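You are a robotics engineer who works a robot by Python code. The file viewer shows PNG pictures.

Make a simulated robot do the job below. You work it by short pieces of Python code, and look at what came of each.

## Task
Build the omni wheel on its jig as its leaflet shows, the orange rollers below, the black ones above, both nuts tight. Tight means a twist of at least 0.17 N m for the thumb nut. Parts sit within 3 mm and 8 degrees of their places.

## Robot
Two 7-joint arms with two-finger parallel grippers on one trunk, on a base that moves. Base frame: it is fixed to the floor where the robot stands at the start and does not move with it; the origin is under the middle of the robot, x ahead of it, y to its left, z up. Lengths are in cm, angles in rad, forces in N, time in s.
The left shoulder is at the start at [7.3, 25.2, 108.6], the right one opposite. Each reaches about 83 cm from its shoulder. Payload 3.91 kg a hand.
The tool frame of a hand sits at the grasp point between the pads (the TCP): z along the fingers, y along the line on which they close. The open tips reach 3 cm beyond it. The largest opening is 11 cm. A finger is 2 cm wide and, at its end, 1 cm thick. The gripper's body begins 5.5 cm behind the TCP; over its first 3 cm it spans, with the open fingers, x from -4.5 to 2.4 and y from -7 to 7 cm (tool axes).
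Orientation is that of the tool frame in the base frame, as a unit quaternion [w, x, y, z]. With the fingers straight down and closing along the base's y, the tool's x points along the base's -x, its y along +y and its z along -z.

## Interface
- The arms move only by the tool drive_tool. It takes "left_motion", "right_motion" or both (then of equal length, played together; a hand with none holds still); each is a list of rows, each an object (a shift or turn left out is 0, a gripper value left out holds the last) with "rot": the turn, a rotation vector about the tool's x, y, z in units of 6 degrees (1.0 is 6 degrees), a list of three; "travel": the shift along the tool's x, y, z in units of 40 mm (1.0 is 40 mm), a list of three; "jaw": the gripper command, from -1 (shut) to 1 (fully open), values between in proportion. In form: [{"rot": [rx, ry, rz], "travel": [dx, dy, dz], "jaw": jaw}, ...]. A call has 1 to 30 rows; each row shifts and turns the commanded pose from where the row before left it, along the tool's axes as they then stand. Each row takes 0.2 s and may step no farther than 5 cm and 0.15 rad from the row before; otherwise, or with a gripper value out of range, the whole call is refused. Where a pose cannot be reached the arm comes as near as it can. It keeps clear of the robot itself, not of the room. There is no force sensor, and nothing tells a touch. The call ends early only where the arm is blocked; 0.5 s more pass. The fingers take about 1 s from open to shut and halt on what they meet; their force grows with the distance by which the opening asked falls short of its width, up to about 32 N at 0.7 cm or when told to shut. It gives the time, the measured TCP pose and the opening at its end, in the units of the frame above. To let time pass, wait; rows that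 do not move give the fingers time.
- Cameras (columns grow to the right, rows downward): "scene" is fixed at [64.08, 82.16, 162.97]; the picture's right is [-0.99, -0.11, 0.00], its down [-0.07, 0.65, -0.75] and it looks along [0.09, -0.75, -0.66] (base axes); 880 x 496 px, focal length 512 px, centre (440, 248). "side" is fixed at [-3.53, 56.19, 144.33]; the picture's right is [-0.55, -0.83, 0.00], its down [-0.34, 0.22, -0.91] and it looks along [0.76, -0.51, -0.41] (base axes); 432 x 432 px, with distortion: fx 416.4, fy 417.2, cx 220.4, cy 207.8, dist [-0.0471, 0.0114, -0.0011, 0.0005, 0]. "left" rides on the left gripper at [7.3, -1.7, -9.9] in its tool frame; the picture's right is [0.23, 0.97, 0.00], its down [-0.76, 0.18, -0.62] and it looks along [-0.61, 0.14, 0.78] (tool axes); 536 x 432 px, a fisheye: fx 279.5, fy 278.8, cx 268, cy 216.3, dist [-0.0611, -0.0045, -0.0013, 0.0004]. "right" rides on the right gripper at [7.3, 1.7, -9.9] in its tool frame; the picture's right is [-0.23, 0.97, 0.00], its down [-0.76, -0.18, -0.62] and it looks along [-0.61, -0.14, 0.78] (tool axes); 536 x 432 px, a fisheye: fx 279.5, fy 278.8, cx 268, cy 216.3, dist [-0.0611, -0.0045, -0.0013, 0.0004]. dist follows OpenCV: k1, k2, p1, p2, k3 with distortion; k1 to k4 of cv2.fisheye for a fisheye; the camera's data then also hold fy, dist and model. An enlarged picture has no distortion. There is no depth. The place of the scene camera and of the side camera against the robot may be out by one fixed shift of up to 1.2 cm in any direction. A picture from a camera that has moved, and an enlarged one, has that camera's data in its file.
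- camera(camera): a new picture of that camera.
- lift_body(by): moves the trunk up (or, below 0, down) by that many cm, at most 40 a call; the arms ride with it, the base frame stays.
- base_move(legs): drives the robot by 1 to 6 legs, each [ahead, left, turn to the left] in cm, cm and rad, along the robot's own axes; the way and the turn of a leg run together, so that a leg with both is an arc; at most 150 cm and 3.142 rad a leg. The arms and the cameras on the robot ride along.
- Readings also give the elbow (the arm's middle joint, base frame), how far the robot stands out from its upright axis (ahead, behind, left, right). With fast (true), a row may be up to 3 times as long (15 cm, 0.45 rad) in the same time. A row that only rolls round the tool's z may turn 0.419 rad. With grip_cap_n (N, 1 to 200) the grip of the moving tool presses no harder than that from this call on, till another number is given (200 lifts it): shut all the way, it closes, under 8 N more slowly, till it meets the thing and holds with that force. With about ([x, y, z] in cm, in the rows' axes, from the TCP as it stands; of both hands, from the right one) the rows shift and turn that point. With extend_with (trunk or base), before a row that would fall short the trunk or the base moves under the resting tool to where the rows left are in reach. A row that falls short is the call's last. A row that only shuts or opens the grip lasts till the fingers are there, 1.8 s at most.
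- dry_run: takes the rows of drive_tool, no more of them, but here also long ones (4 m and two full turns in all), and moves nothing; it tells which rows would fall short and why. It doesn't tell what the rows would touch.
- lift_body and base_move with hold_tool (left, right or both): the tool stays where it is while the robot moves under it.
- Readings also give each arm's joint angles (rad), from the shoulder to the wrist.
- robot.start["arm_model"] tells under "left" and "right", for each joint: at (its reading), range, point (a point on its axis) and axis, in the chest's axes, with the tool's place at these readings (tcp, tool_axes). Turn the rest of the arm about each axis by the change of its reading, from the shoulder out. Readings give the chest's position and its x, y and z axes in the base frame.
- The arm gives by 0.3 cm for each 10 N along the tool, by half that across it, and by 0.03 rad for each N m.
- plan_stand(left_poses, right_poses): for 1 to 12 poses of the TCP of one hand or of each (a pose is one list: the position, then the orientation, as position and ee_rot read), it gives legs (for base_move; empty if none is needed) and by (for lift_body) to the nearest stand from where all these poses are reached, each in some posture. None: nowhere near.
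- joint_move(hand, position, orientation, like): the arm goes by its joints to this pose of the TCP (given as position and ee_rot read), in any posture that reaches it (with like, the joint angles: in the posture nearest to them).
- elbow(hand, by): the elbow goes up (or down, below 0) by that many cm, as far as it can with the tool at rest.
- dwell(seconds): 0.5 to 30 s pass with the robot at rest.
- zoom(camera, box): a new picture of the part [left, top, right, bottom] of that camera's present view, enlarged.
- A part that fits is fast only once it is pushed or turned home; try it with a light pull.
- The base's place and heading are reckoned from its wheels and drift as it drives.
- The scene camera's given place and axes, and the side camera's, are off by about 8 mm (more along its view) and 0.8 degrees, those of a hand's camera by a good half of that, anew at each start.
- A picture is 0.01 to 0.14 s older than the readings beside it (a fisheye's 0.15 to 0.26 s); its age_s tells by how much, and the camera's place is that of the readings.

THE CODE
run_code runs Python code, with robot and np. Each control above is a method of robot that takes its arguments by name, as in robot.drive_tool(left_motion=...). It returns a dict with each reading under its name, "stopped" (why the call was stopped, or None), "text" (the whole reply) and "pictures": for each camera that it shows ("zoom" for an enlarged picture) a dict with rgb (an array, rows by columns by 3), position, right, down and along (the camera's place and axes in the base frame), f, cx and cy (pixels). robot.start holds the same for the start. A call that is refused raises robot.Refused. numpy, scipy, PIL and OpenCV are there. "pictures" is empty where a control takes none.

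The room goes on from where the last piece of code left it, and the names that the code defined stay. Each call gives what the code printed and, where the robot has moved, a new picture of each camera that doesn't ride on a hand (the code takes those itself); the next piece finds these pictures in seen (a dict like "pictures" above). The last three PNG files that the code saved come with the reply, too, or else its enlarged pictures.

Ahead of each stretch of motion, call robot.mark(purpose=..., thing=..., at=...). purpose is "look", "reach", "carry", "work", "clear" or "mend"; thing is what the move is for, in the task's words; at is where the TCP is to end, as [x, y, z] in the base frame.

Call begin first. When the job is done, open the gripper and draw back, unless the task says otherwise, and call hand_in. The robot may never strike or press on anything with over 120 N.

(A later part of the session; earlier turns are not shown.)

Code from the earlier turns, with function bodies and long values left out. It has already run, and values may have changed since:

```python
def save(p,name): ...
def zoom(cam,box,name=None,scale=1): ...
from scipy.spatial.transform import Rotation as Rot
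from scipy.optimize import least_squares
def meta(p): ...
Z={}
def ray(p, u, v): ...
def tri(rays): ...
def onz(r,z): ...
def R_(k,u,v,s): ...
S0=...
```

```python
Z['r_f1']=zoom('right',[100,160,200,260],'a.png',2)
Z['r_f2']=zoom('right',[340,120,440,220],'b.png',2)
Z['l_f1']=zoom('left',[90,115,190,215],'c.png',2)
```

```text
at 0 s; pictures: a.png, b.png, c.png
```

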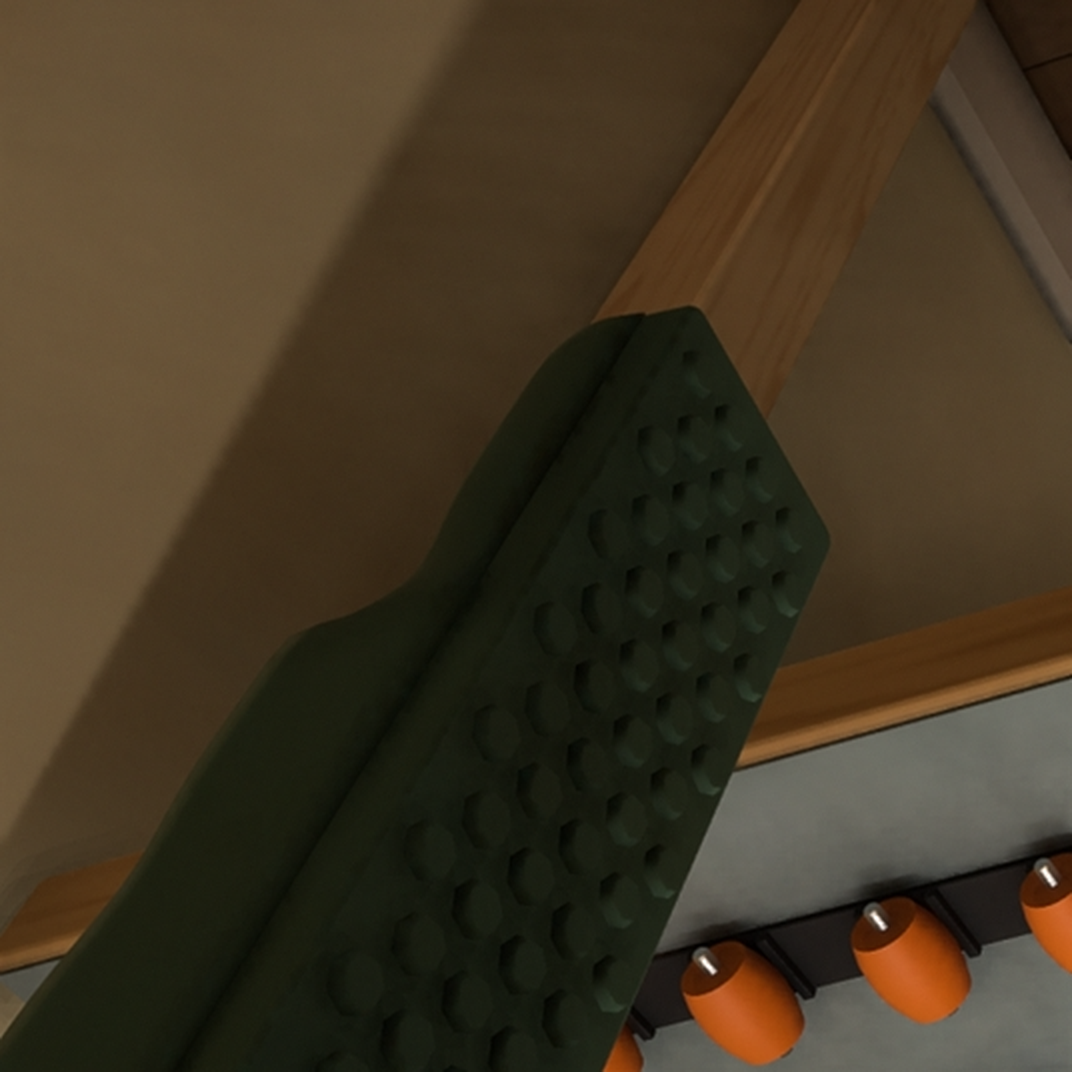

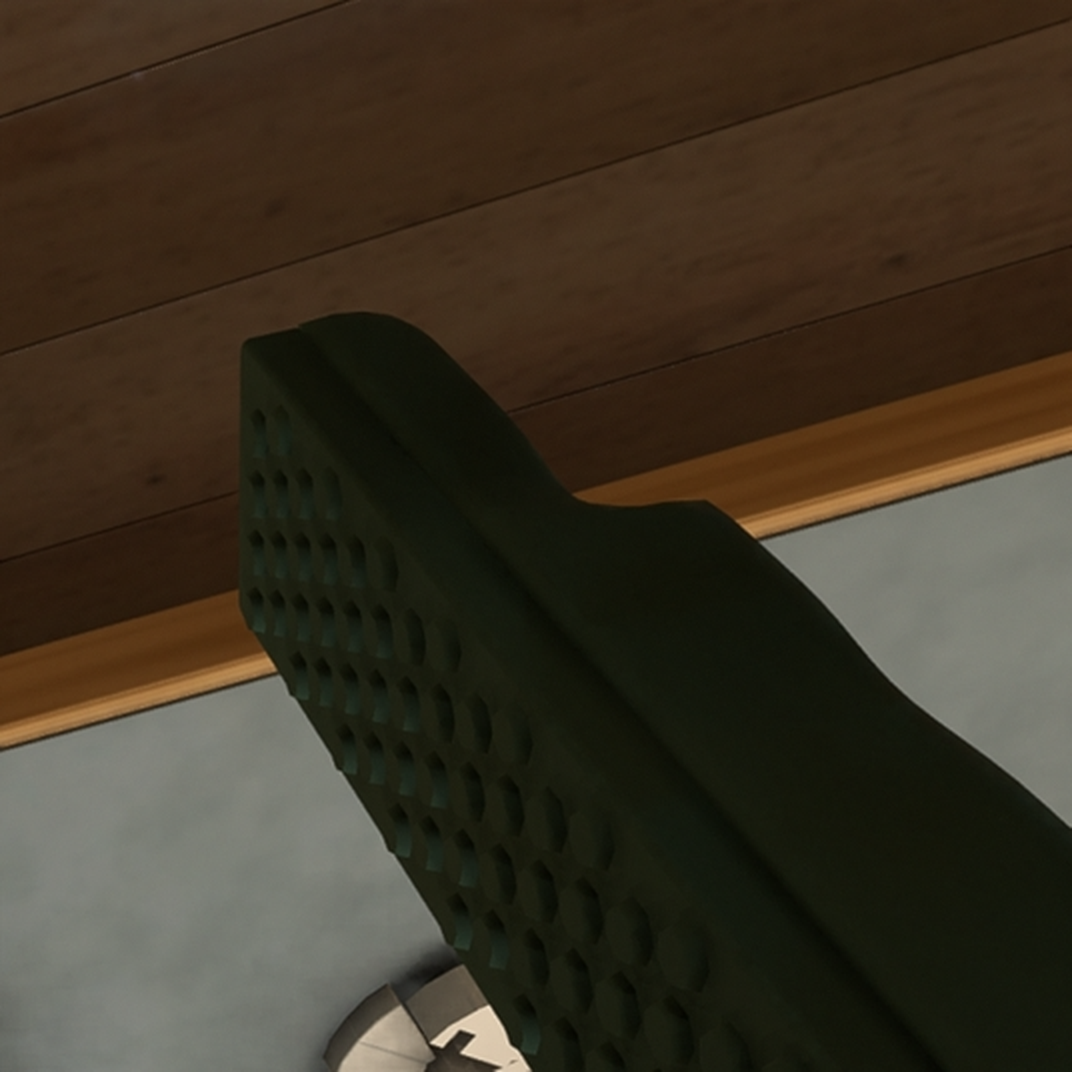

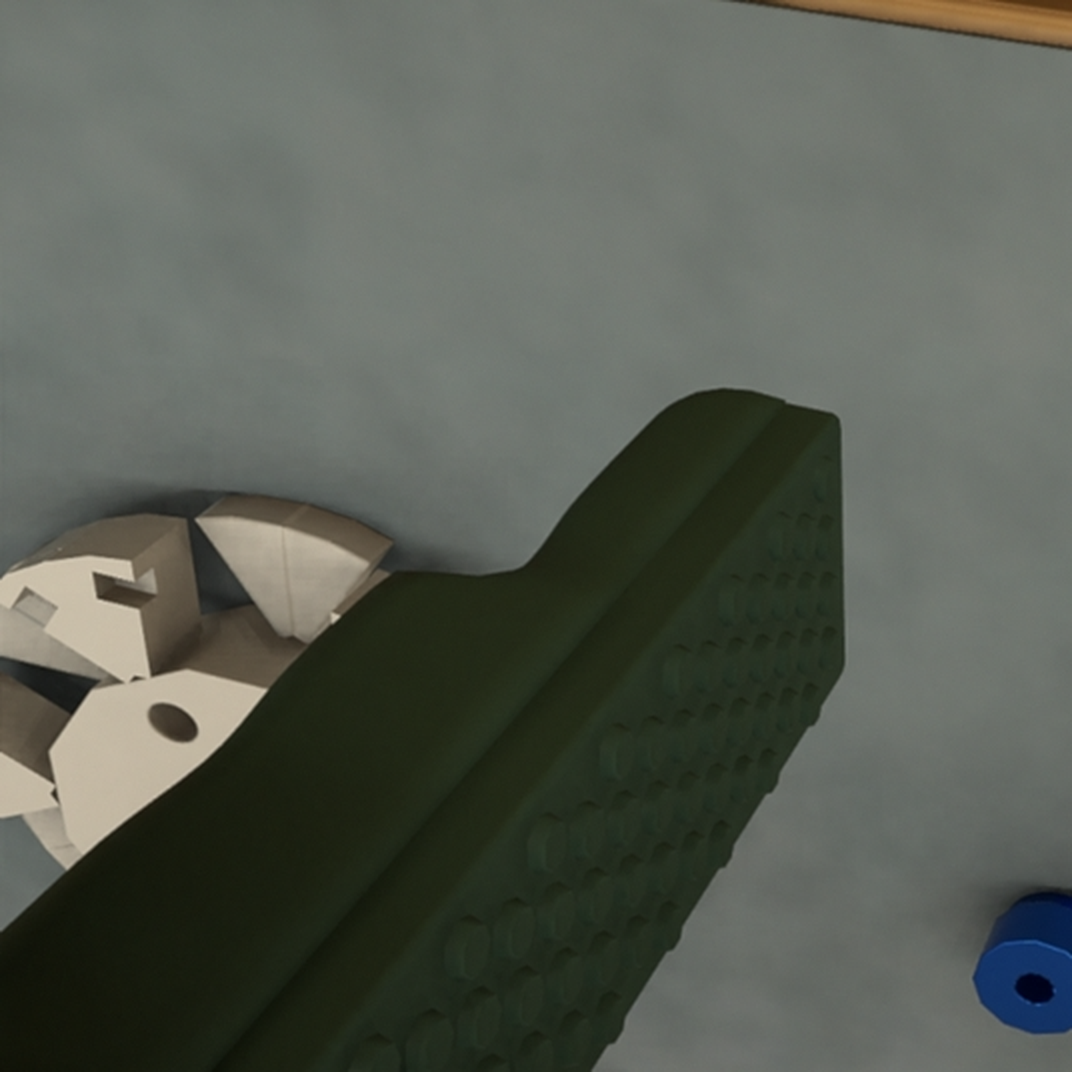

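```python
def q2R(q): return Rot.from_quat([q[1],q[2],q[3],q[0]]).as_matrix()
def R2q(R):
    x,y,z,w=Rot.from_matrix(R).as_quat(); return [w,x,y,z]
for k,p in Z.items():
    p['cam']={'sc':'scene','sd':'side','l':'left','r':'right'}[k.split('_')[0]]
    p['tool']={h:(S0[h][0].copy(),q2R(S0[h][1])) for h in S0}
    p['w']={'left':10.99,'right':11.0}; p['ep']=0
OBS=[]
def add(k,s,**pts):
    for n,(u,v) in pts.items(): OBS.append((k,n,(u+.5)/s,(v+.5)/s))
add('sc_jig',1.5,scrNL=(852,619),scrFL=(434,613),holeN=(746,364),holeF=(539,361),studL=(657,262),studR=(649,132),ctr=(643,363))
add('sd_jig',2,scrNL=(452,585),scrNR=(735,440),scrFL=(124,408),holeN=(525,322),ctr=(441,281),studL=(377,128),studR=(534,61))
add('r_jig',2,scrNL=(709,251),scrNR=(161,393),holeN=(493,569),holeF=(552,754),ctr=(524,664))
add('l_jig',2,scrNL=(552,414),scrNR=(259,378),scrFL=(689,638),holeN=(343,498),holeF=(443,620),ctr=(391,558),whN=(957,637),studL=(322,633),studR=(142,612))
add('l_mid',2,nut1=(160,524),dblk=(734,250),dhN=(714,395),dgrn=(683,622),dhF=(657,814),dred=(644,911))
add('sc_mid',1.5,nut1=(612,113),dred=(140,462),dhF=(276,466),dgrn=(519,469),dhN=(762,474),dblk=(899,476))
add('r_left',2,dblk=(297,381),dhN=(277,431),dgrn=(248,513),wsR=(618,230),wsL=(833,176),wpN=(812,311),thN=(497,688),thF=(463,736),tc=(481,712),ant=(669,656))
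add('l_wk',2,wsR=(368,234),wsL=(716,278),wpF=(416,794),pa=(274,377),pb=(242,477),pc=(432,498),pd=(123,826),pe=(146,756),pf=(315,772),F_left_p_p=(523,362),F_left_m_p=(425,538))
add('sc_wk',1.5,wpF=(588,330),wpN=(1015,338),pa=(1089,70),pb=(976,68),pc=(987,228),pd=(495,61),pe=(608,62),pf=(609,222))
add('sc_teal',1.5,thF=(491,347),thN=(753,347),tc=(622,347),ant=(1111,288))
add('sd_teal',2,thF=(391,330),thN=(478,427),tc=(434,378),ant=(520,431))
add('sc_white',1.5,whF=(502,363),whN=(773,299),wc=(638,331))
add('sd_white',2,whF=(489,320),whN=(663,374),wc=(575,347),nut1=(121,515),F_left_m_m=(483,250),F_left_p_m=(543,291))
add('l_f1',2,whN=(173,722),F_left_p_m=(838,415),F_left_m_m=(845,665))
add('r_f1',2,F_right_p_m=(695,305),F_right_m_m=(831,540))
add('r_f2',2,F_right_p_p=(242,343),F_right_m_p=(240,607))
add('sc_rg',1.5,F_right_m_m=(485,571),F_right_p_m=(529,574))
add('sc_rol',1.5,**{f'o{i}':p for i,p in enumerate([(923,607),(912,501),(899,398),(888,306),(877,215),(867,128)])},**{f'b{i}':p for i,p in enumerate([(587,604),(583,499),(579,396),(575,303),(572,212),(568,125)])})
add('sd_rol',2.5,**{f'o{i}':p for i,p in enumerate([(449,771),(560,714),(671,656),(769,604),(867,553),(961,505)])},**{f'b{i}':p for i,p in enumerate([(180,649),(292,595),(402,544),(502,496),(600,451),(694,406)])})
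add('r_rol',2,**{f'o{i}':p for i,p in enumerate([(832,314),(666,358),(501,401),(351,440),(201,480)])},**{f'b{i}':p for i,p in enumerate([(942,517),(790,553),(636,590),(497,624),(358,656),(222,688)])})
add('sc_leaf',1.5,lTL=(546,317),lTR=(606,57),lBL=(812,672),lBR=(812,371))
add('sd_leaf',2,lTL=(71,189),lTR=(515,83),lBL=(243,694),lBR=(659,504))
CAMS=['scene','side','left','right']
def campose(p,corr):
    C=np.stack([p['right'],p['down'],p['along']],1)
    U,_,Vt=np.linalg.svd(C);C=U@Vt
    c=corr[p['cam']]
    return np.array(p['position'])+C@c[:3], C@Rot.from_rotvec(c[3:]).as_matrix()
def projc(p,X,corr):
    o,C=campose(p,corr); q=(np.asarray(X)-o)@C
    return np.stack([p['cx']+p['f']*q[...,0]/q[...,2],p['cy']+p['f']*q[...,1]/q[...,2]],-1)
def fingerpt(p,n,fg):
    _,h,sx,sy=n.split('_'); t,R=p['tool'][h]
    return t+R@np.array([(1 if sx=='p' else -1)*fg[0],(1 if sy=='p' else -1)*(p['w'][h]/2+fg[1]),fg[2]])
names=sorted({o[1] for o in OBS if not o[1].startswith('F_')})
X0=np.array([tri([ray(Z[k],u,v) for k,n2,u,v in OBS if n2==n])[0] for n in names])
levels=[['scrNL','scrNR','scrFL','wsR','wsL'],['holeN','holeF','ctr'],['dblk','dhN','dgrn','dhF','dred'],['thN','thF','tc'],['whN','whF','wc'],[f'{c}{i}' for c in 'ob' for i in range(6)],['pa','pb','pc','pd','pe','pf']]
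def unpack(x):
    return {c:x[6*i:6*i+6] for i,c in enumerate(CAMS)},x[24:27],dict(zip(names,x[27:].reshape(-1,3)))
def res(x):
    corr,fg,P=unpack(x);r=[]
    for k,n,u,v in OBS:
        X=fingerpt(Z[k],n,fg) if n.startswith('F_') else P[n]
        r+=list((projc(Z[k],X,corr)-[u,v])/(2.5 if n.startswith('F_') else 0.8))
    for c in CAMS:
        s=1 if c in('scene','side') else .5
        r+=list(corr[c][:3]/(0.8*s))+list(corr[c][3:]/(0.01*s))
    r+=list((fg-[0.95,0.03,3.0])/[.1,.05,.1])
    for L in levels:
        z=np.array([P[n][2] for n in L]); r+=list((z-z.mean())/0.03)
    return np.array(r)
sol=least_squares(res,np.r_[np.zeros(24),[1,0,3],X0.ravel()],loss='soft_l1')
CORR,FG,P=unpack(sol.x)
print(CORR,FG); 
for n in names: print(n,P[n])
r=res(sol.x)[:2*len(OBS)].reshape(-1,2); print('rms',r.std())
for o,e in zip(OBS,r):
    if np.hypot(*e)>1.8: print(o[:2],e)
cov=np.linalg.inv(sol.jac.T@sol.jac); print(np.sqrt(np.diag(cov))[:27]); i=27+3*names.index('ctr'); print(np.sqrt(np.diag(cov))[i:i+3])
```

```text
{'scene': array([-1.199,  0.008, -0.951,  0.006, -0.004, -0.001]), 'side': array([-0.414, -0.213,  0.07 ,  0.004, -0.007, -0.001]), 'left': array([ 0.006,  0.065,  0.157, -0.005,  0.006, -0.002]), 'right': array([-0.037,  0.145,  0.42 , -0.003,  0.012,  0.008])} [0.96  0.109 2.995]
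ant [81.854 40.32  90.048]
b0 [ 71.007 -29.203  86.399]
b1 [ 71.44  -33.659  86.408]
b2 [ 71.894 -38.286  86.404]
b3 [ 72.333 -42.628  86.414]
b4 [ 72.752 -47.074  86.414]
b5 [ 73.206 -51.552  86.412]
ctr [ 67.746 -17.598  88.917]
dblk [63.926 20.67  85.641]
dgrn [71.686 21.392 85.638]
dhF [76.655 21.874 85.624]
dhN [66.718 20.928 85.627]
dred [79.448 22.124 85.639]
holeF [ 69.965 -17.391  88.903]
holeN [ 65.578 -17.811  88.912]
lBL [ 78.89  -20.738  85.635]
lBR [ 84.125 -62.424  85.523]
lTL [ 94.028 -19.088 111.41 ]
lTR [ 99.109 -60.687 111.437]
nut1 [70.64  12.362 86.74 ]
o0 [ 63.066 -29.978  86.403]
o1 [ 63.482 -34.452  86.416]
o2 [ 63.945 -39.073  86.414]
o3 [ 64.374 -43.396  86.415]
o4 [ 64.821 -47.872  86.417]
o5 [ 65.245 -52.338  86.412]
pa [60.237 28.198 89.751]
pb [62.323 28.414 89.756]
pc [61.989 31.889 89.747]
pd [71.278 29.277 89.743]
pe [69.183 29.059 89.754]
pf [68.828 32.55  89.753]
scrFL [ 71.726 -12.791  85.559]
scrNL [ 62.959 -13.656  85.543]
scrNR [ 63.817 -22.411  85.555]
studL [ 67.531 -15.226  93.245]
studR [ 67.975 -19.936  93.215]
tc [91.253 40.062 85.888]
thF [93.597 40.327 85.878]
thN [88.921 39.791 85.893]
wc [69.953  0.015 87.316]
whF [72.076  1.028 87.316]
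whN [67.826 -0.988 87.325]
wpF [68.979 34.829 89.736]
wpN [61.423 34.09  89.704]
wsL [58.528 37.284 85.558]
wsR [59.192 30.481 85.555]
rms 0.41877175950411316
('l_jig', 'ctr') [2.03  1.277]
[0.251 0.186 0.232 0.002 0.002 0.002 0.166 0.208 0.145 0.002 0.002 0.001 0.038 0.077 0.145 0.003 0.002 0.001 0.026 0.072 0.145 0.002 0.001 0.001
 0.016 0.052 0.095]
[0.099 0.048 0.15 ]
at 0 s; pictures: none, as the robot has not moved
```

```python
def rayc(p,u,v,s=1):
    if isinstance(p,str): p=Z[p]
    o,C=campose(p,CORR); u=(u+.5)/s; v=(v+.5)/s
    d=C@np.array([(u-p['cx'])/p['f'],(v-p['cy'])/p['f'],1]); return o,d/np.linalg.norm(d)
YAW=np.radians(5.62); ZT=85.1
def Rz(a): return Rot.from_rotvec([0,0,a]).as_matrix()
J0=np.array([67.765,-17.595,ZT])
def toT(X): return (np.asarray(X)-J0)@Rz(YAW)
def frT(X): return np.asarray(X)@Rz(YAW).T+J0
for n,(u,v,h) in dict(bearA=(516,149,.7),bearB=(454,526,.7),nut2=(624,247,1.63),spacer=(687,134,2.9),spacer_bot=(694,198,0),servo=(555,533,3.2),corner=(431,120,0),backedge=(318,420,0),rightedge=(740,121,0),standBR=(833,142,0.3),standB=(722,740,.3),bA_l=(484,149,.7),bA_r=(549,149,.7),sp_l=(655,134,2.9),sp_r=(719,134,2.9),n_l=(591,247,1.63),n_r=(657,247,1.63),bB_l=(418,526,.7),bB_r=(491,526,.7)).items():
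    X=onz(rayc('sc_far',u,v,1.5),ZT+h); print(n,X,toT(X))
for n in ['lTL','lTR','lBL','lBR','tc','wc','nut1','o0','o5','b0','b5','studL','studR','ant']: print(n,toT(P[n]))
print('front edge',toT(onz(rayc('sc_leaf',1072,372,1.5),ZT)),toT(onz(rayc('sc_leaf',1125,735,1.5),ZT)))
print('wall corner high',rayc('sc_leaf',352,0,1.5), toT(tri([rayc('sc_leaf',380,200,1.5),rayc('sd_leaf',333,40,2)])[0]))
# walker leaflet corners
Z['sc_all']=zoom('scene',[150,100,560,400],'a.png',1.5); Z['sd_wl']=zoom('side',[60,110,260,310],'b.png',2); Z['sc_base']=zoom('scene',[560,250,880,496],'c.png',1.5)
for k in ['sc_all','sc_base']: Z[k]['cam']='scene'
Z['sd_wl']['cam']='side'
```

```text
bearA [113.77  -57.275  85.8  ] [ 41.898 -43.995   0.7  ]
bearB [109.32  -33.739  85.8  ] [ 39.774 -20.136   0.7  ]
nut2 [107.858 -49.469  86.73 ] [ 36.779 -35.647   1.63 ]
spacer [106.928 -54.983  88.   ] [ 35.313 -41.043   2.9  ]
spacer_bot [107.206 -55.839  85.1  ] [ 35.506 -41.923   0.   ]
servo [104.819 -29.957  88.3  ] [ 35.665 -15.932   3.2  ]
corner [117.748 -60.259  85.1  ] [ 45.564 -47.353   0.   ]
backedge [115.755 -40.35   85.1  ] [ 45.531 -27.345   0.   ]
rightedge [106.898 -61.419  85.1  ] [ 34.653 -47.446   0.   ]
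standBR [103.167 -59.739  85.4  ] [ 31.104 -45.408   0.3  ]
standB [ 98.688 -24.145  85.4  ] [30.133 -9.546  0.3  ]
bA_l [114.871 -57.15   85.8  ] [ 43.006 -43.978   0.7  ]
bA_r [112.634 -57.404  85.8  ] [ 40.755 -44.012   0.7  ]
sp_l [108.003 -54.861  88.   ] [ 36.395 -41.027   2.9  ]
sp_r [105.853 -55.105  88.   ] [ 34.231 -41.06    2.9  ]
n_l [108.943 -49.345  86.73 ] [ 37.871 -35.63    1.63 ]
n_r [106.772 -49.593  86.73 ] [ 35.686 -35.664   1.63 ]
bB_l [110.419 -33.613  85.8  ] [ 40.88  -20.118   0.7  ]
bB_r [108.19  -33.869  85.8  ] [ 38.637 -20.154   0.7  ]
lTL [25.991 -4.058 26.31 ]
lTR [ 26.973 -45.955  26.337]
lBL [10.764 -4.217  0.535]
lBR [ 11.892 -46.215   0.423]
tc [29.022 55.08   0.788]
wc [ 3.902 17.311  2.216]
nut1 [ 5.794 29.531  1.64 ]
o0 [ -5.89  -11.863   1.303]
o5 [ -5.91  -34.329   1.312]
b0 [  2.09  -11.87    1.299]
b5 [  2.09  -34.327   1.312]
studL [-0.001  2.38   8.145]
studR [-0.02  -2.35   8.115]
ant [19.693 56.257  4.948]
front edge [ -9.768 -47.309   0.   ] [-9.585  1.312  0.   ]
wall corner high (array([ 65.189,  83.014, 163.589]), array([ 0.329, -0.894, -0.303])) [ 42.291 -41.085  22.852]
at 0 s; pictures: a.png, b.png, c.png
```

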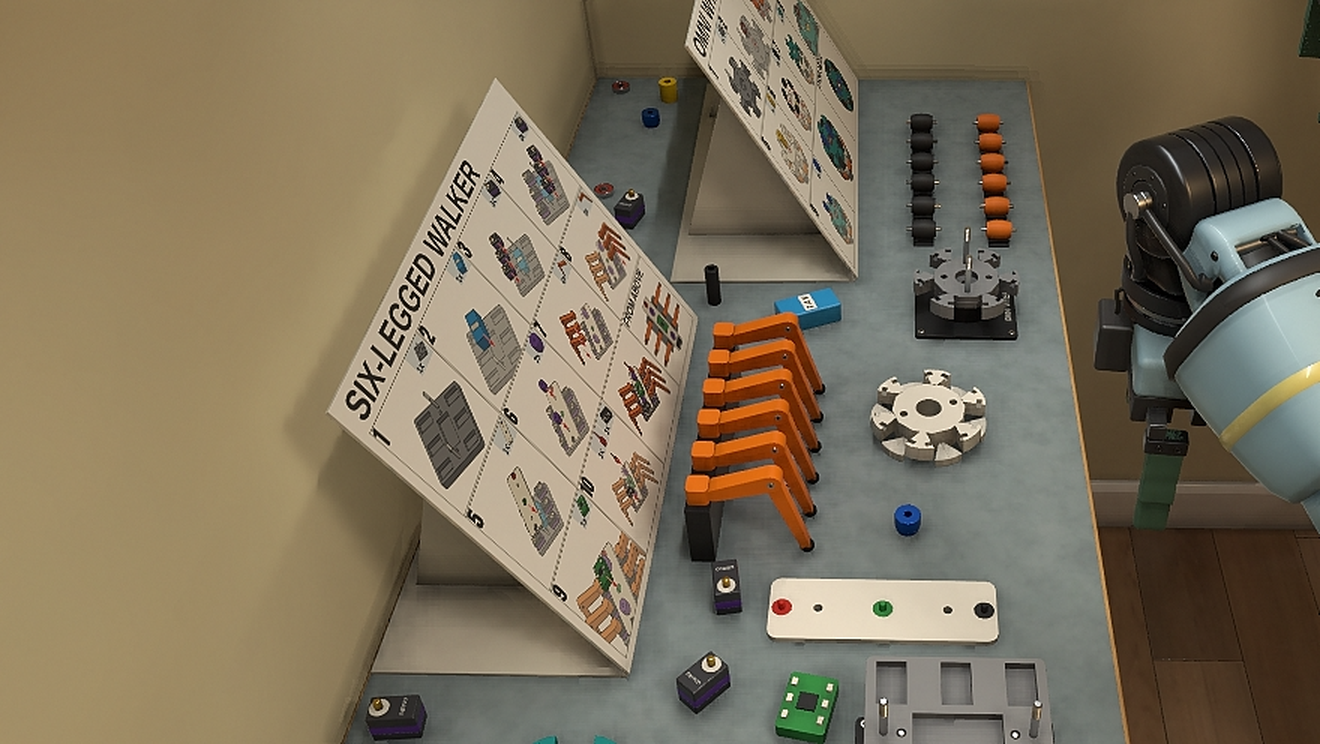

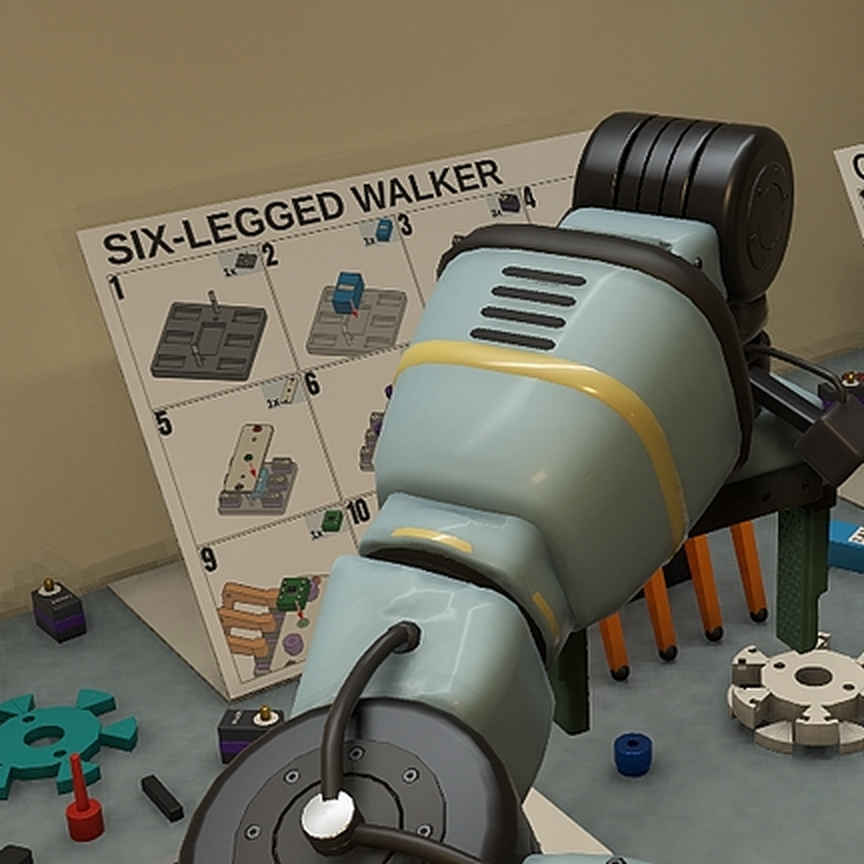

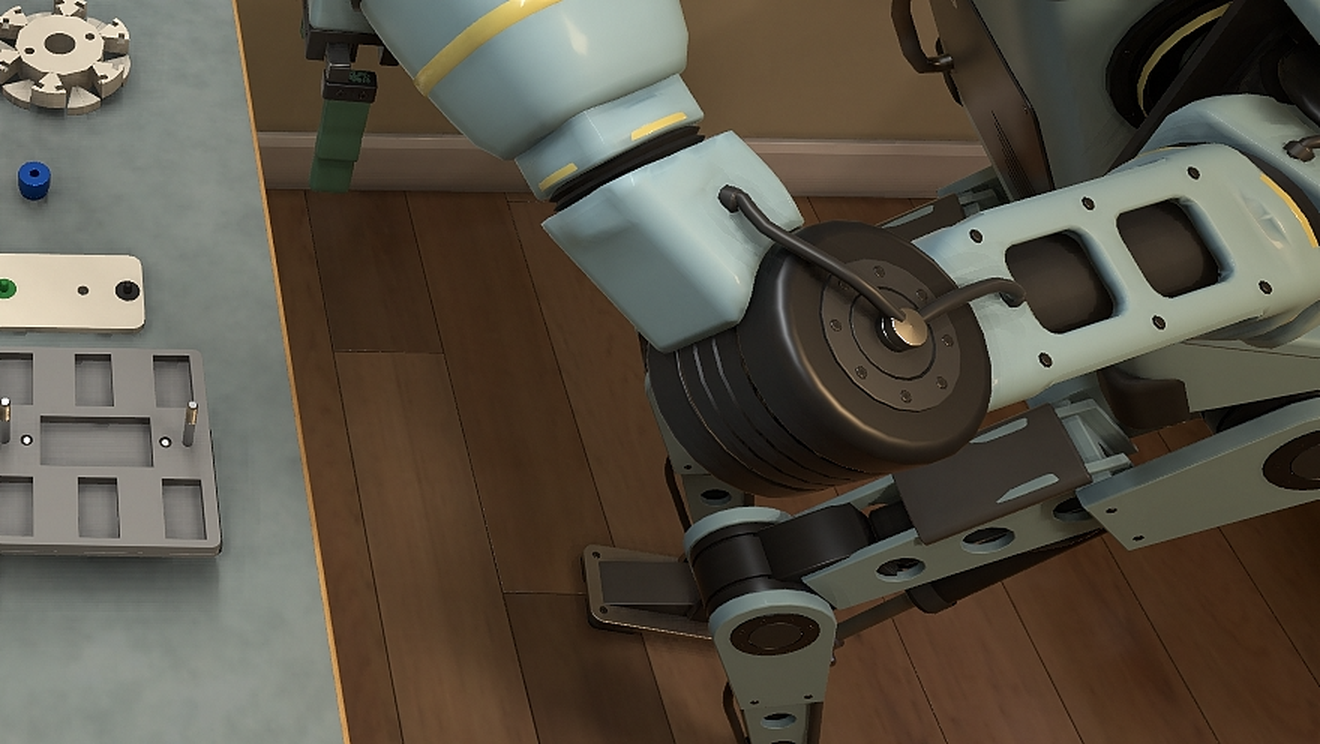

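```python
Z['sc_body']=zoom('scene',[600,0,880,330],'a.png',1.5); Z['sc_body']['cam']='scene'
Z['sd_body']=zoom('side',[232,0,432,432],'b.png',2); Z['sd_body']['cam']='side'
Z['sc_legs']=zoom('scene',[620,300,880,496],'c.png',1.5); Z['sc_legs']['cam']='scene'
def down(yaw=0):
    return Rz(yaw)@np.diag([-1.,1,-1])
def pose(p,R): return [float(a) for a in list(p)+R2q(R)]
for n,T in dict(bearB=(39.8,-20.1,3.3),nut2=(36.8,-35.6,3.5),spacer=(35.4,-41.5,4),bearA=(41.9,-44,3.3)).items():
    for h in ['right','left']:
        r=robot.plan_stand(**{h+'_poses':[pose(frT(T),down(YAW))]})
        print(n,h,r['text'] if r else r)
```

```text
bearB right legs: [[45.0, -7.5, 0.0], [0.0, 0.0, 0.262]]
by: 0.0
bearB left legs: [[37.5, -22.5, 0.0], [0.0, 0.0, -1.047]]
by: 0.0
nut2 right legs: [[45.0, -15.0, 0.0], [0.0, 0.0, 0.262]]
by: 0.0
nut2 left legs: [[37.5, -30.0, 0.0], [0.0, 0.0, -1.047]]
by: 0.0
spacer right legs: [[45.0, -15.0, 0.0], [0.0, 0.0, 0.262]]
by: 0.0
spacer left legs: [[37.5, -22.5, 0.0], [0.0, 0.0, -1.571]]
by: 0.0
bearA right legs: [[45.0, -30.0, 0.0], [0.0, 0.0, 0.524]]
by: 0.0
bearA left legs: [[37.5, -37.5, 0.0], [0.0, 0.0, -1.571]]
by: 0.0
at 0 s; pictures: scene, side, a.png, b.png, c.png
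```

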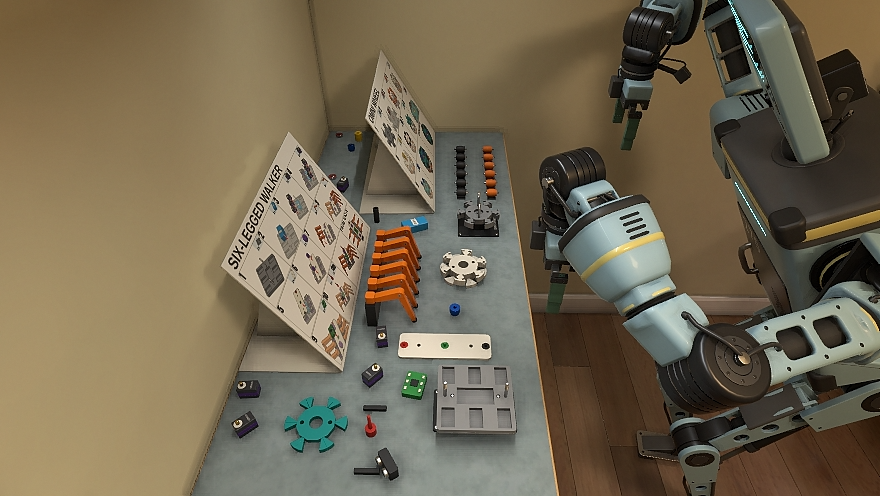

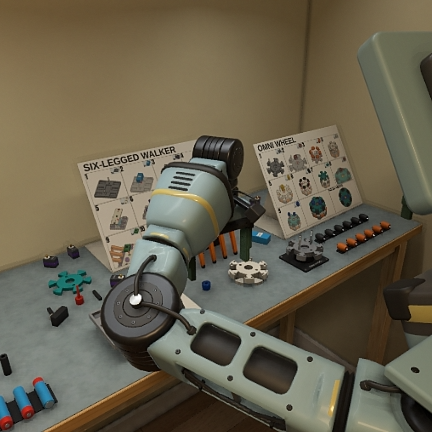

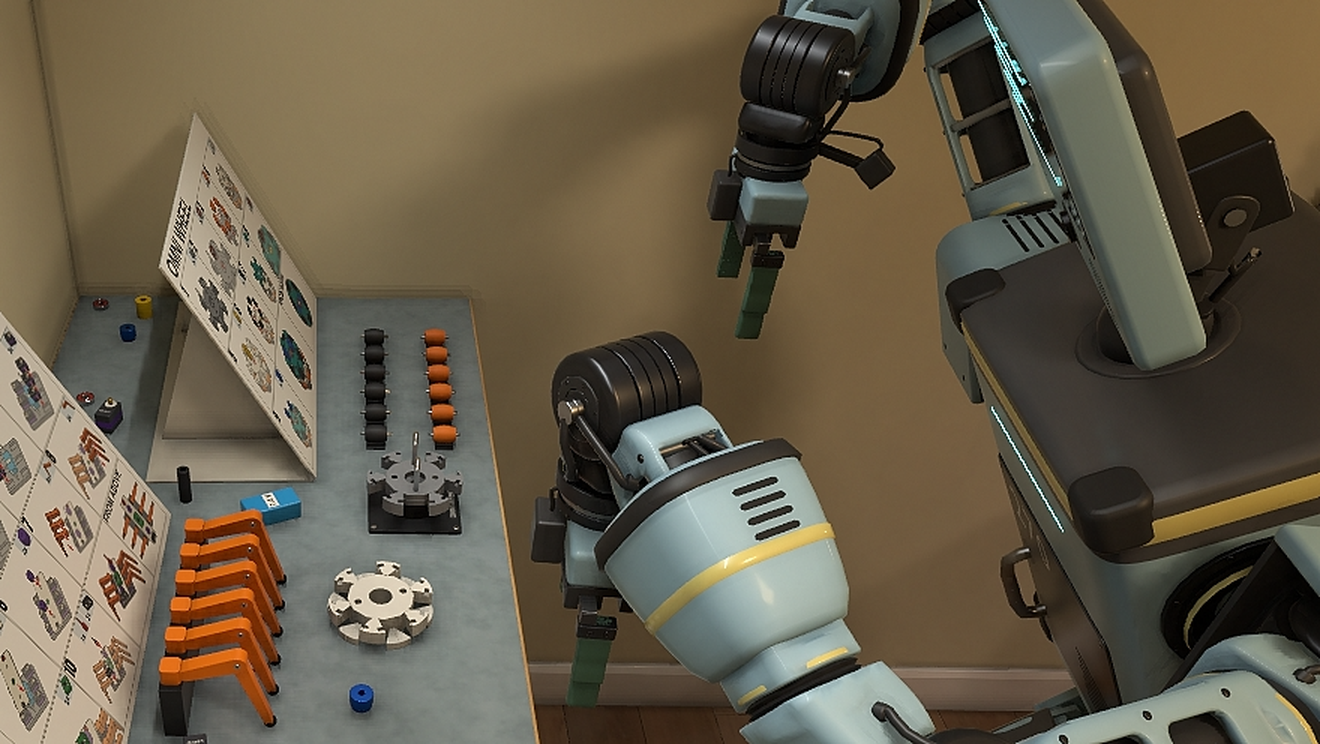

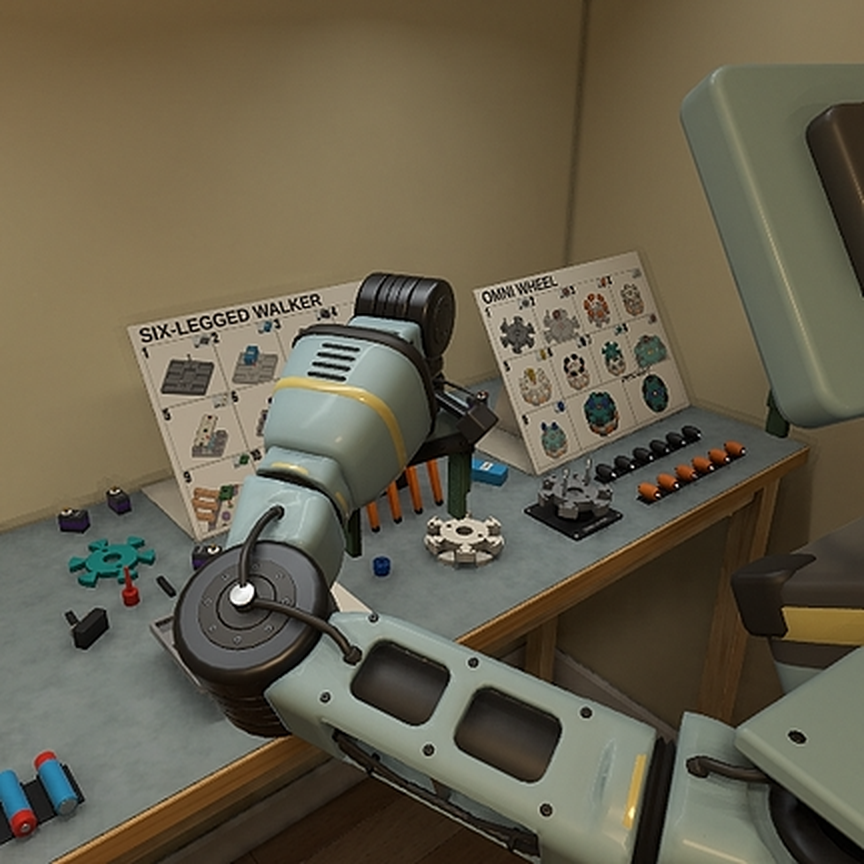

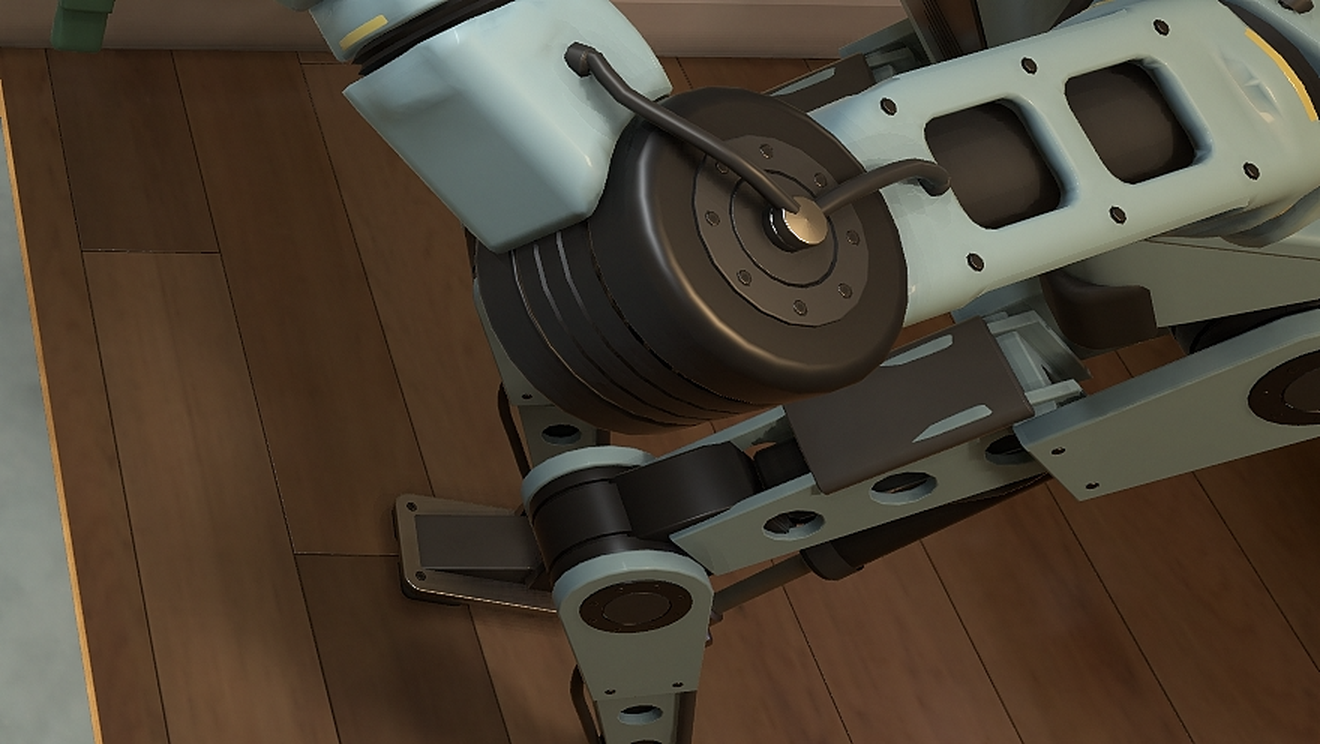

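```python
def ony(r,y):
    o,d=r;return o+d*(y-o[1])/d[1]
print('toe L outer',onz(rayc('sc_legs',405,598,1.5),0),'toe L inner top',onz(rayc('sc_legs',398,497,1.5),3))
for y in (14,17,20):
    print(y,'knee',ony(rayc('sc_legs',635,605,1.5),y),'hip',ony(rayc('sc_legs',1300,388,1.5),y),'bumper',ony(rayc('sc_body',1105,550,1.5),y),'lowbumper',ony(rayc('sc_legs',1085,352,1.5),y))
print('bumper tri',tri([rayc('sc_body',1075,490,1.5),rayc('sd_body',738,578,2)]))
print('handle',ony(rayc('sc_body',1005,570,1.5),0))
print('wall floor',toT(onz(rayc('sc_base',500,192,1.5),0)),toT(onz(rayc('sc_base',900,196,1.5),0)))
print('walker leaflet TL',toT(tri([rayc('sc_all',328,412,1.5),rayc('sd_wl',79,232,2)])[0]),'TR',toT(onz(rayc('sc_all',496,78,1.5),111.4)),'BL',toT(onz(rayc('sc_all',630,672,1.5),85.5)),'BR',toT(onz(rayc('sc_all',697,316,1.5),85.5)), 'standback',toT(onz(rayc('sc_all',371,672,1.5),85.3)))
def rows_to(p0,R0,p1,R1,n=1):
    rows=[];Rc=R0;pc=np.array(p0,float);rv=Rot.from_matrix(R0.T@R1).as_rotvec()
    for i in range(1,n+1):
        pn=np.array(p0)+(np.array(p1)-p0)*i/n
        rows.append(dict(travel=(Rc.T@(pn-pc)/4).tolist(),rot=(np.degrees(rv/n)/6).tolist()))
        Rc=Rc@Rot.from_rotvec(rv/n).as_matrix();pc=pn
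    return rows
p0,R0=S0['right'][0],q2R(S0['right'][1])
for tgt in [(66,-25,88),(70,-25,88),(72,-25,88),(74,-25,88),(78,-25,88),(84,-25,88),(70,-25,110),(70,-25,70),(70,-25,60),(80,-25,60)]:
    r=robot.dry_run(right_motion=rows_to(p0,R0,tgt,R0)); print(tgt,r['text'])
```

```text
toe L outer [ 9.722 -7.342  0.   ] toe L inner top [  9.716 -15.246   3.   ]
14 knee [ 8.769 14.    40.909] hip [-16.423  14.     70.755] bumper [ 17.45   14.    110.078] lowbumper [-4.823 14.    72.124]
17 knee [11.222 17.    46.242] hip [-12.875  17.     74.79 ] bumper [ 19.525  17.    112.404] lowbumper [-1.78 17.   76.1 ]
20 knee [13.674 20.    51.575] hip [-9.328 20.    78.826] bumper [ 21.6   20.   114.73] lowbumper [ 1.264 20.    80.076]
bumper tri (array([ 21.651,  14.733, 114.644]), [0.8, 0.8])
handle [14.895  0.    96.214]
wall floor [-61.509 -47.911 -85.1  ] [-117.414  -48.132  -85.1  ]
walker leaflet TL [41.35  44.499 26.306] TR [41.377  2.437 26.3  ] BL [26.251 44.524  0.4  ] BR [26.486  2.355  0.4  ] standback [45.459 44.721  0.2  ]
(66, -25, 88) right hand would fall short: row 1 (row 1: joint 2 at its end (1 is at the shoulder); short by 4.1 cm and 0.0 rad; another posture of the arm reaches the last pose; with extend_with the robot looks for a place from which the rows are in reach)
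(70, -25, 88) right hand would fall short: row 1 (row 1: joint 2 at its end (1 is at the shoulder); short by 9.7 cm and 0.0 rad; another posture of the arm reaches the last pose; with extend_with the robot looks for a place from which the rows are in reach)
(72, -25, 88) right hand would fall short: row 1 (row 1: joint 2 at its end (1 is at the shoulder); short by 12.4 cm and 0.0 rad; the last pose is in reach with the trunk moved by -5.0 cm; with extend_with the robot looks for a place from which the rows are in reach)
(74, -25, 88) right hand would fall short: row 1 (row 1: joint 2 at its end (1 is at the shoulder); short by 15.1 cm and 0.0 rad; no clear posture reaches the last pose from here; it does with the base 10.0 cm ahead and 0.0 to the left; it does with the tool turned by [0.0, -0.524, 0.0] rad about the base axes; with extend_with the robot looks for a place from which the rows are in reach)
(78, -25, 88) right hand would fall short: row 1 (row 1: joint 2 at its end (1 is at the shoulder); short by 19.9 cm and 0.0 rad; no clear posture reaches the last pose from here; it does with the base 10.0 cm ahead and 0.0 to the left and the trunk moved by -15.0; with extend_with the robot looks for a place from which the rows are in reach)
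(84, -25, 88) right hand would fall short: row 1 (row 1: joint 2 at its end (1 is at the shoulder); short by 26.9 cm and 0.0 rad; no clear posture reaches the last pose from here; it does with the base 20.0 cm ahead and 0.0 to the left; with extend_with the robot looks for a place from which the rows are in reach)
(70, -25, 110) right hand would fall short: row 1 (row 1: joint 2 at its end (1 is at the shoulder); short by 12.7 cm and 0.0 rad; no clear posture reaches the last pose from here; it does with the base 10.0 cm ahead and 0.0 to the left; it does with the tool turned by [0.367, -0.367, 0.0] rad about the base axes; with extend_with the robot looks for a place from which the rows are in reach)
(70, -25, 70) right hand would fall short: row 1 (row 1: joint 1, 2 at its end (1 is at the shoulder); short by 14.2 cm and 0.0 rad; the last pose is in reach with the trunk moved by -5.0 cm; with extend_with the robot looks for a place from which the rows are in reach)
(70, -25, 60) right hand would fall short: row 1 (row 1: joint 1, 2 at its end (1 is at the shoulder); short by 19.1 cm and 0.0 rad; the last pose is in reach with the trunk moved by -20.0 cm; with extend_with the robot looks for a place from which the rows are in reach)
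(80, -25, 60) right hand would fall short: row 1 (row 1: joint 1, 2 at its end (1 is at the shoulder); short by 30.1 cm and 0.0 rad; no clear posture reaches the last pose from here; it does with the base 10.0 cm ahead and 0.0 to the left and the trunk moved by -30.0; with extend_with the robot looks for a place from which the rows are in reach)
at 0 s; pictures: scene, side
```

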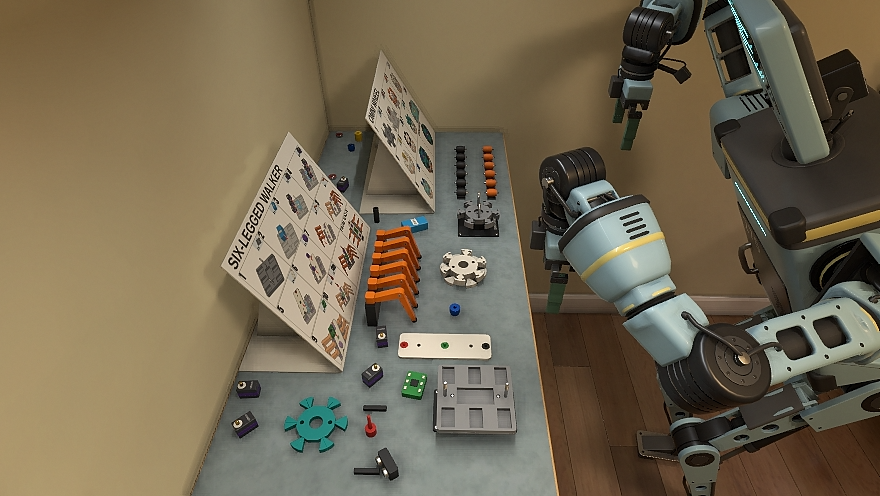

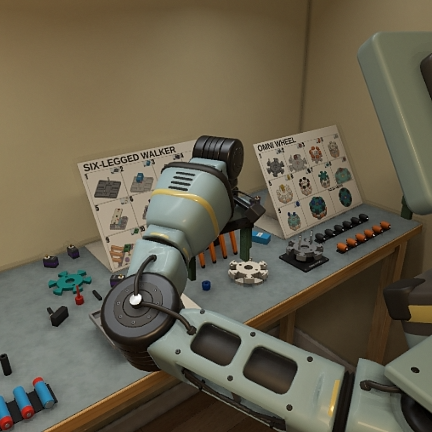

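```python
def zk(k,cam,box,name=None,s=1):
    Z[k]=zoom(cam,box,name,s); Z[k]['cam']=cam; return Z[k]
zk('sc_cor','scene',[290,60,370,150],'a.png',1.5)
zk('sd_cor','side',[260,40,330,140],'b.png',2)
zk('sc_rg2','scene',[590,0,700,155],None)
zk('sd_lg','side',[180,125,290,270],'c.png',2.4)
```

```text
at 0 s; pictures: a.png, b.png, c.png
```

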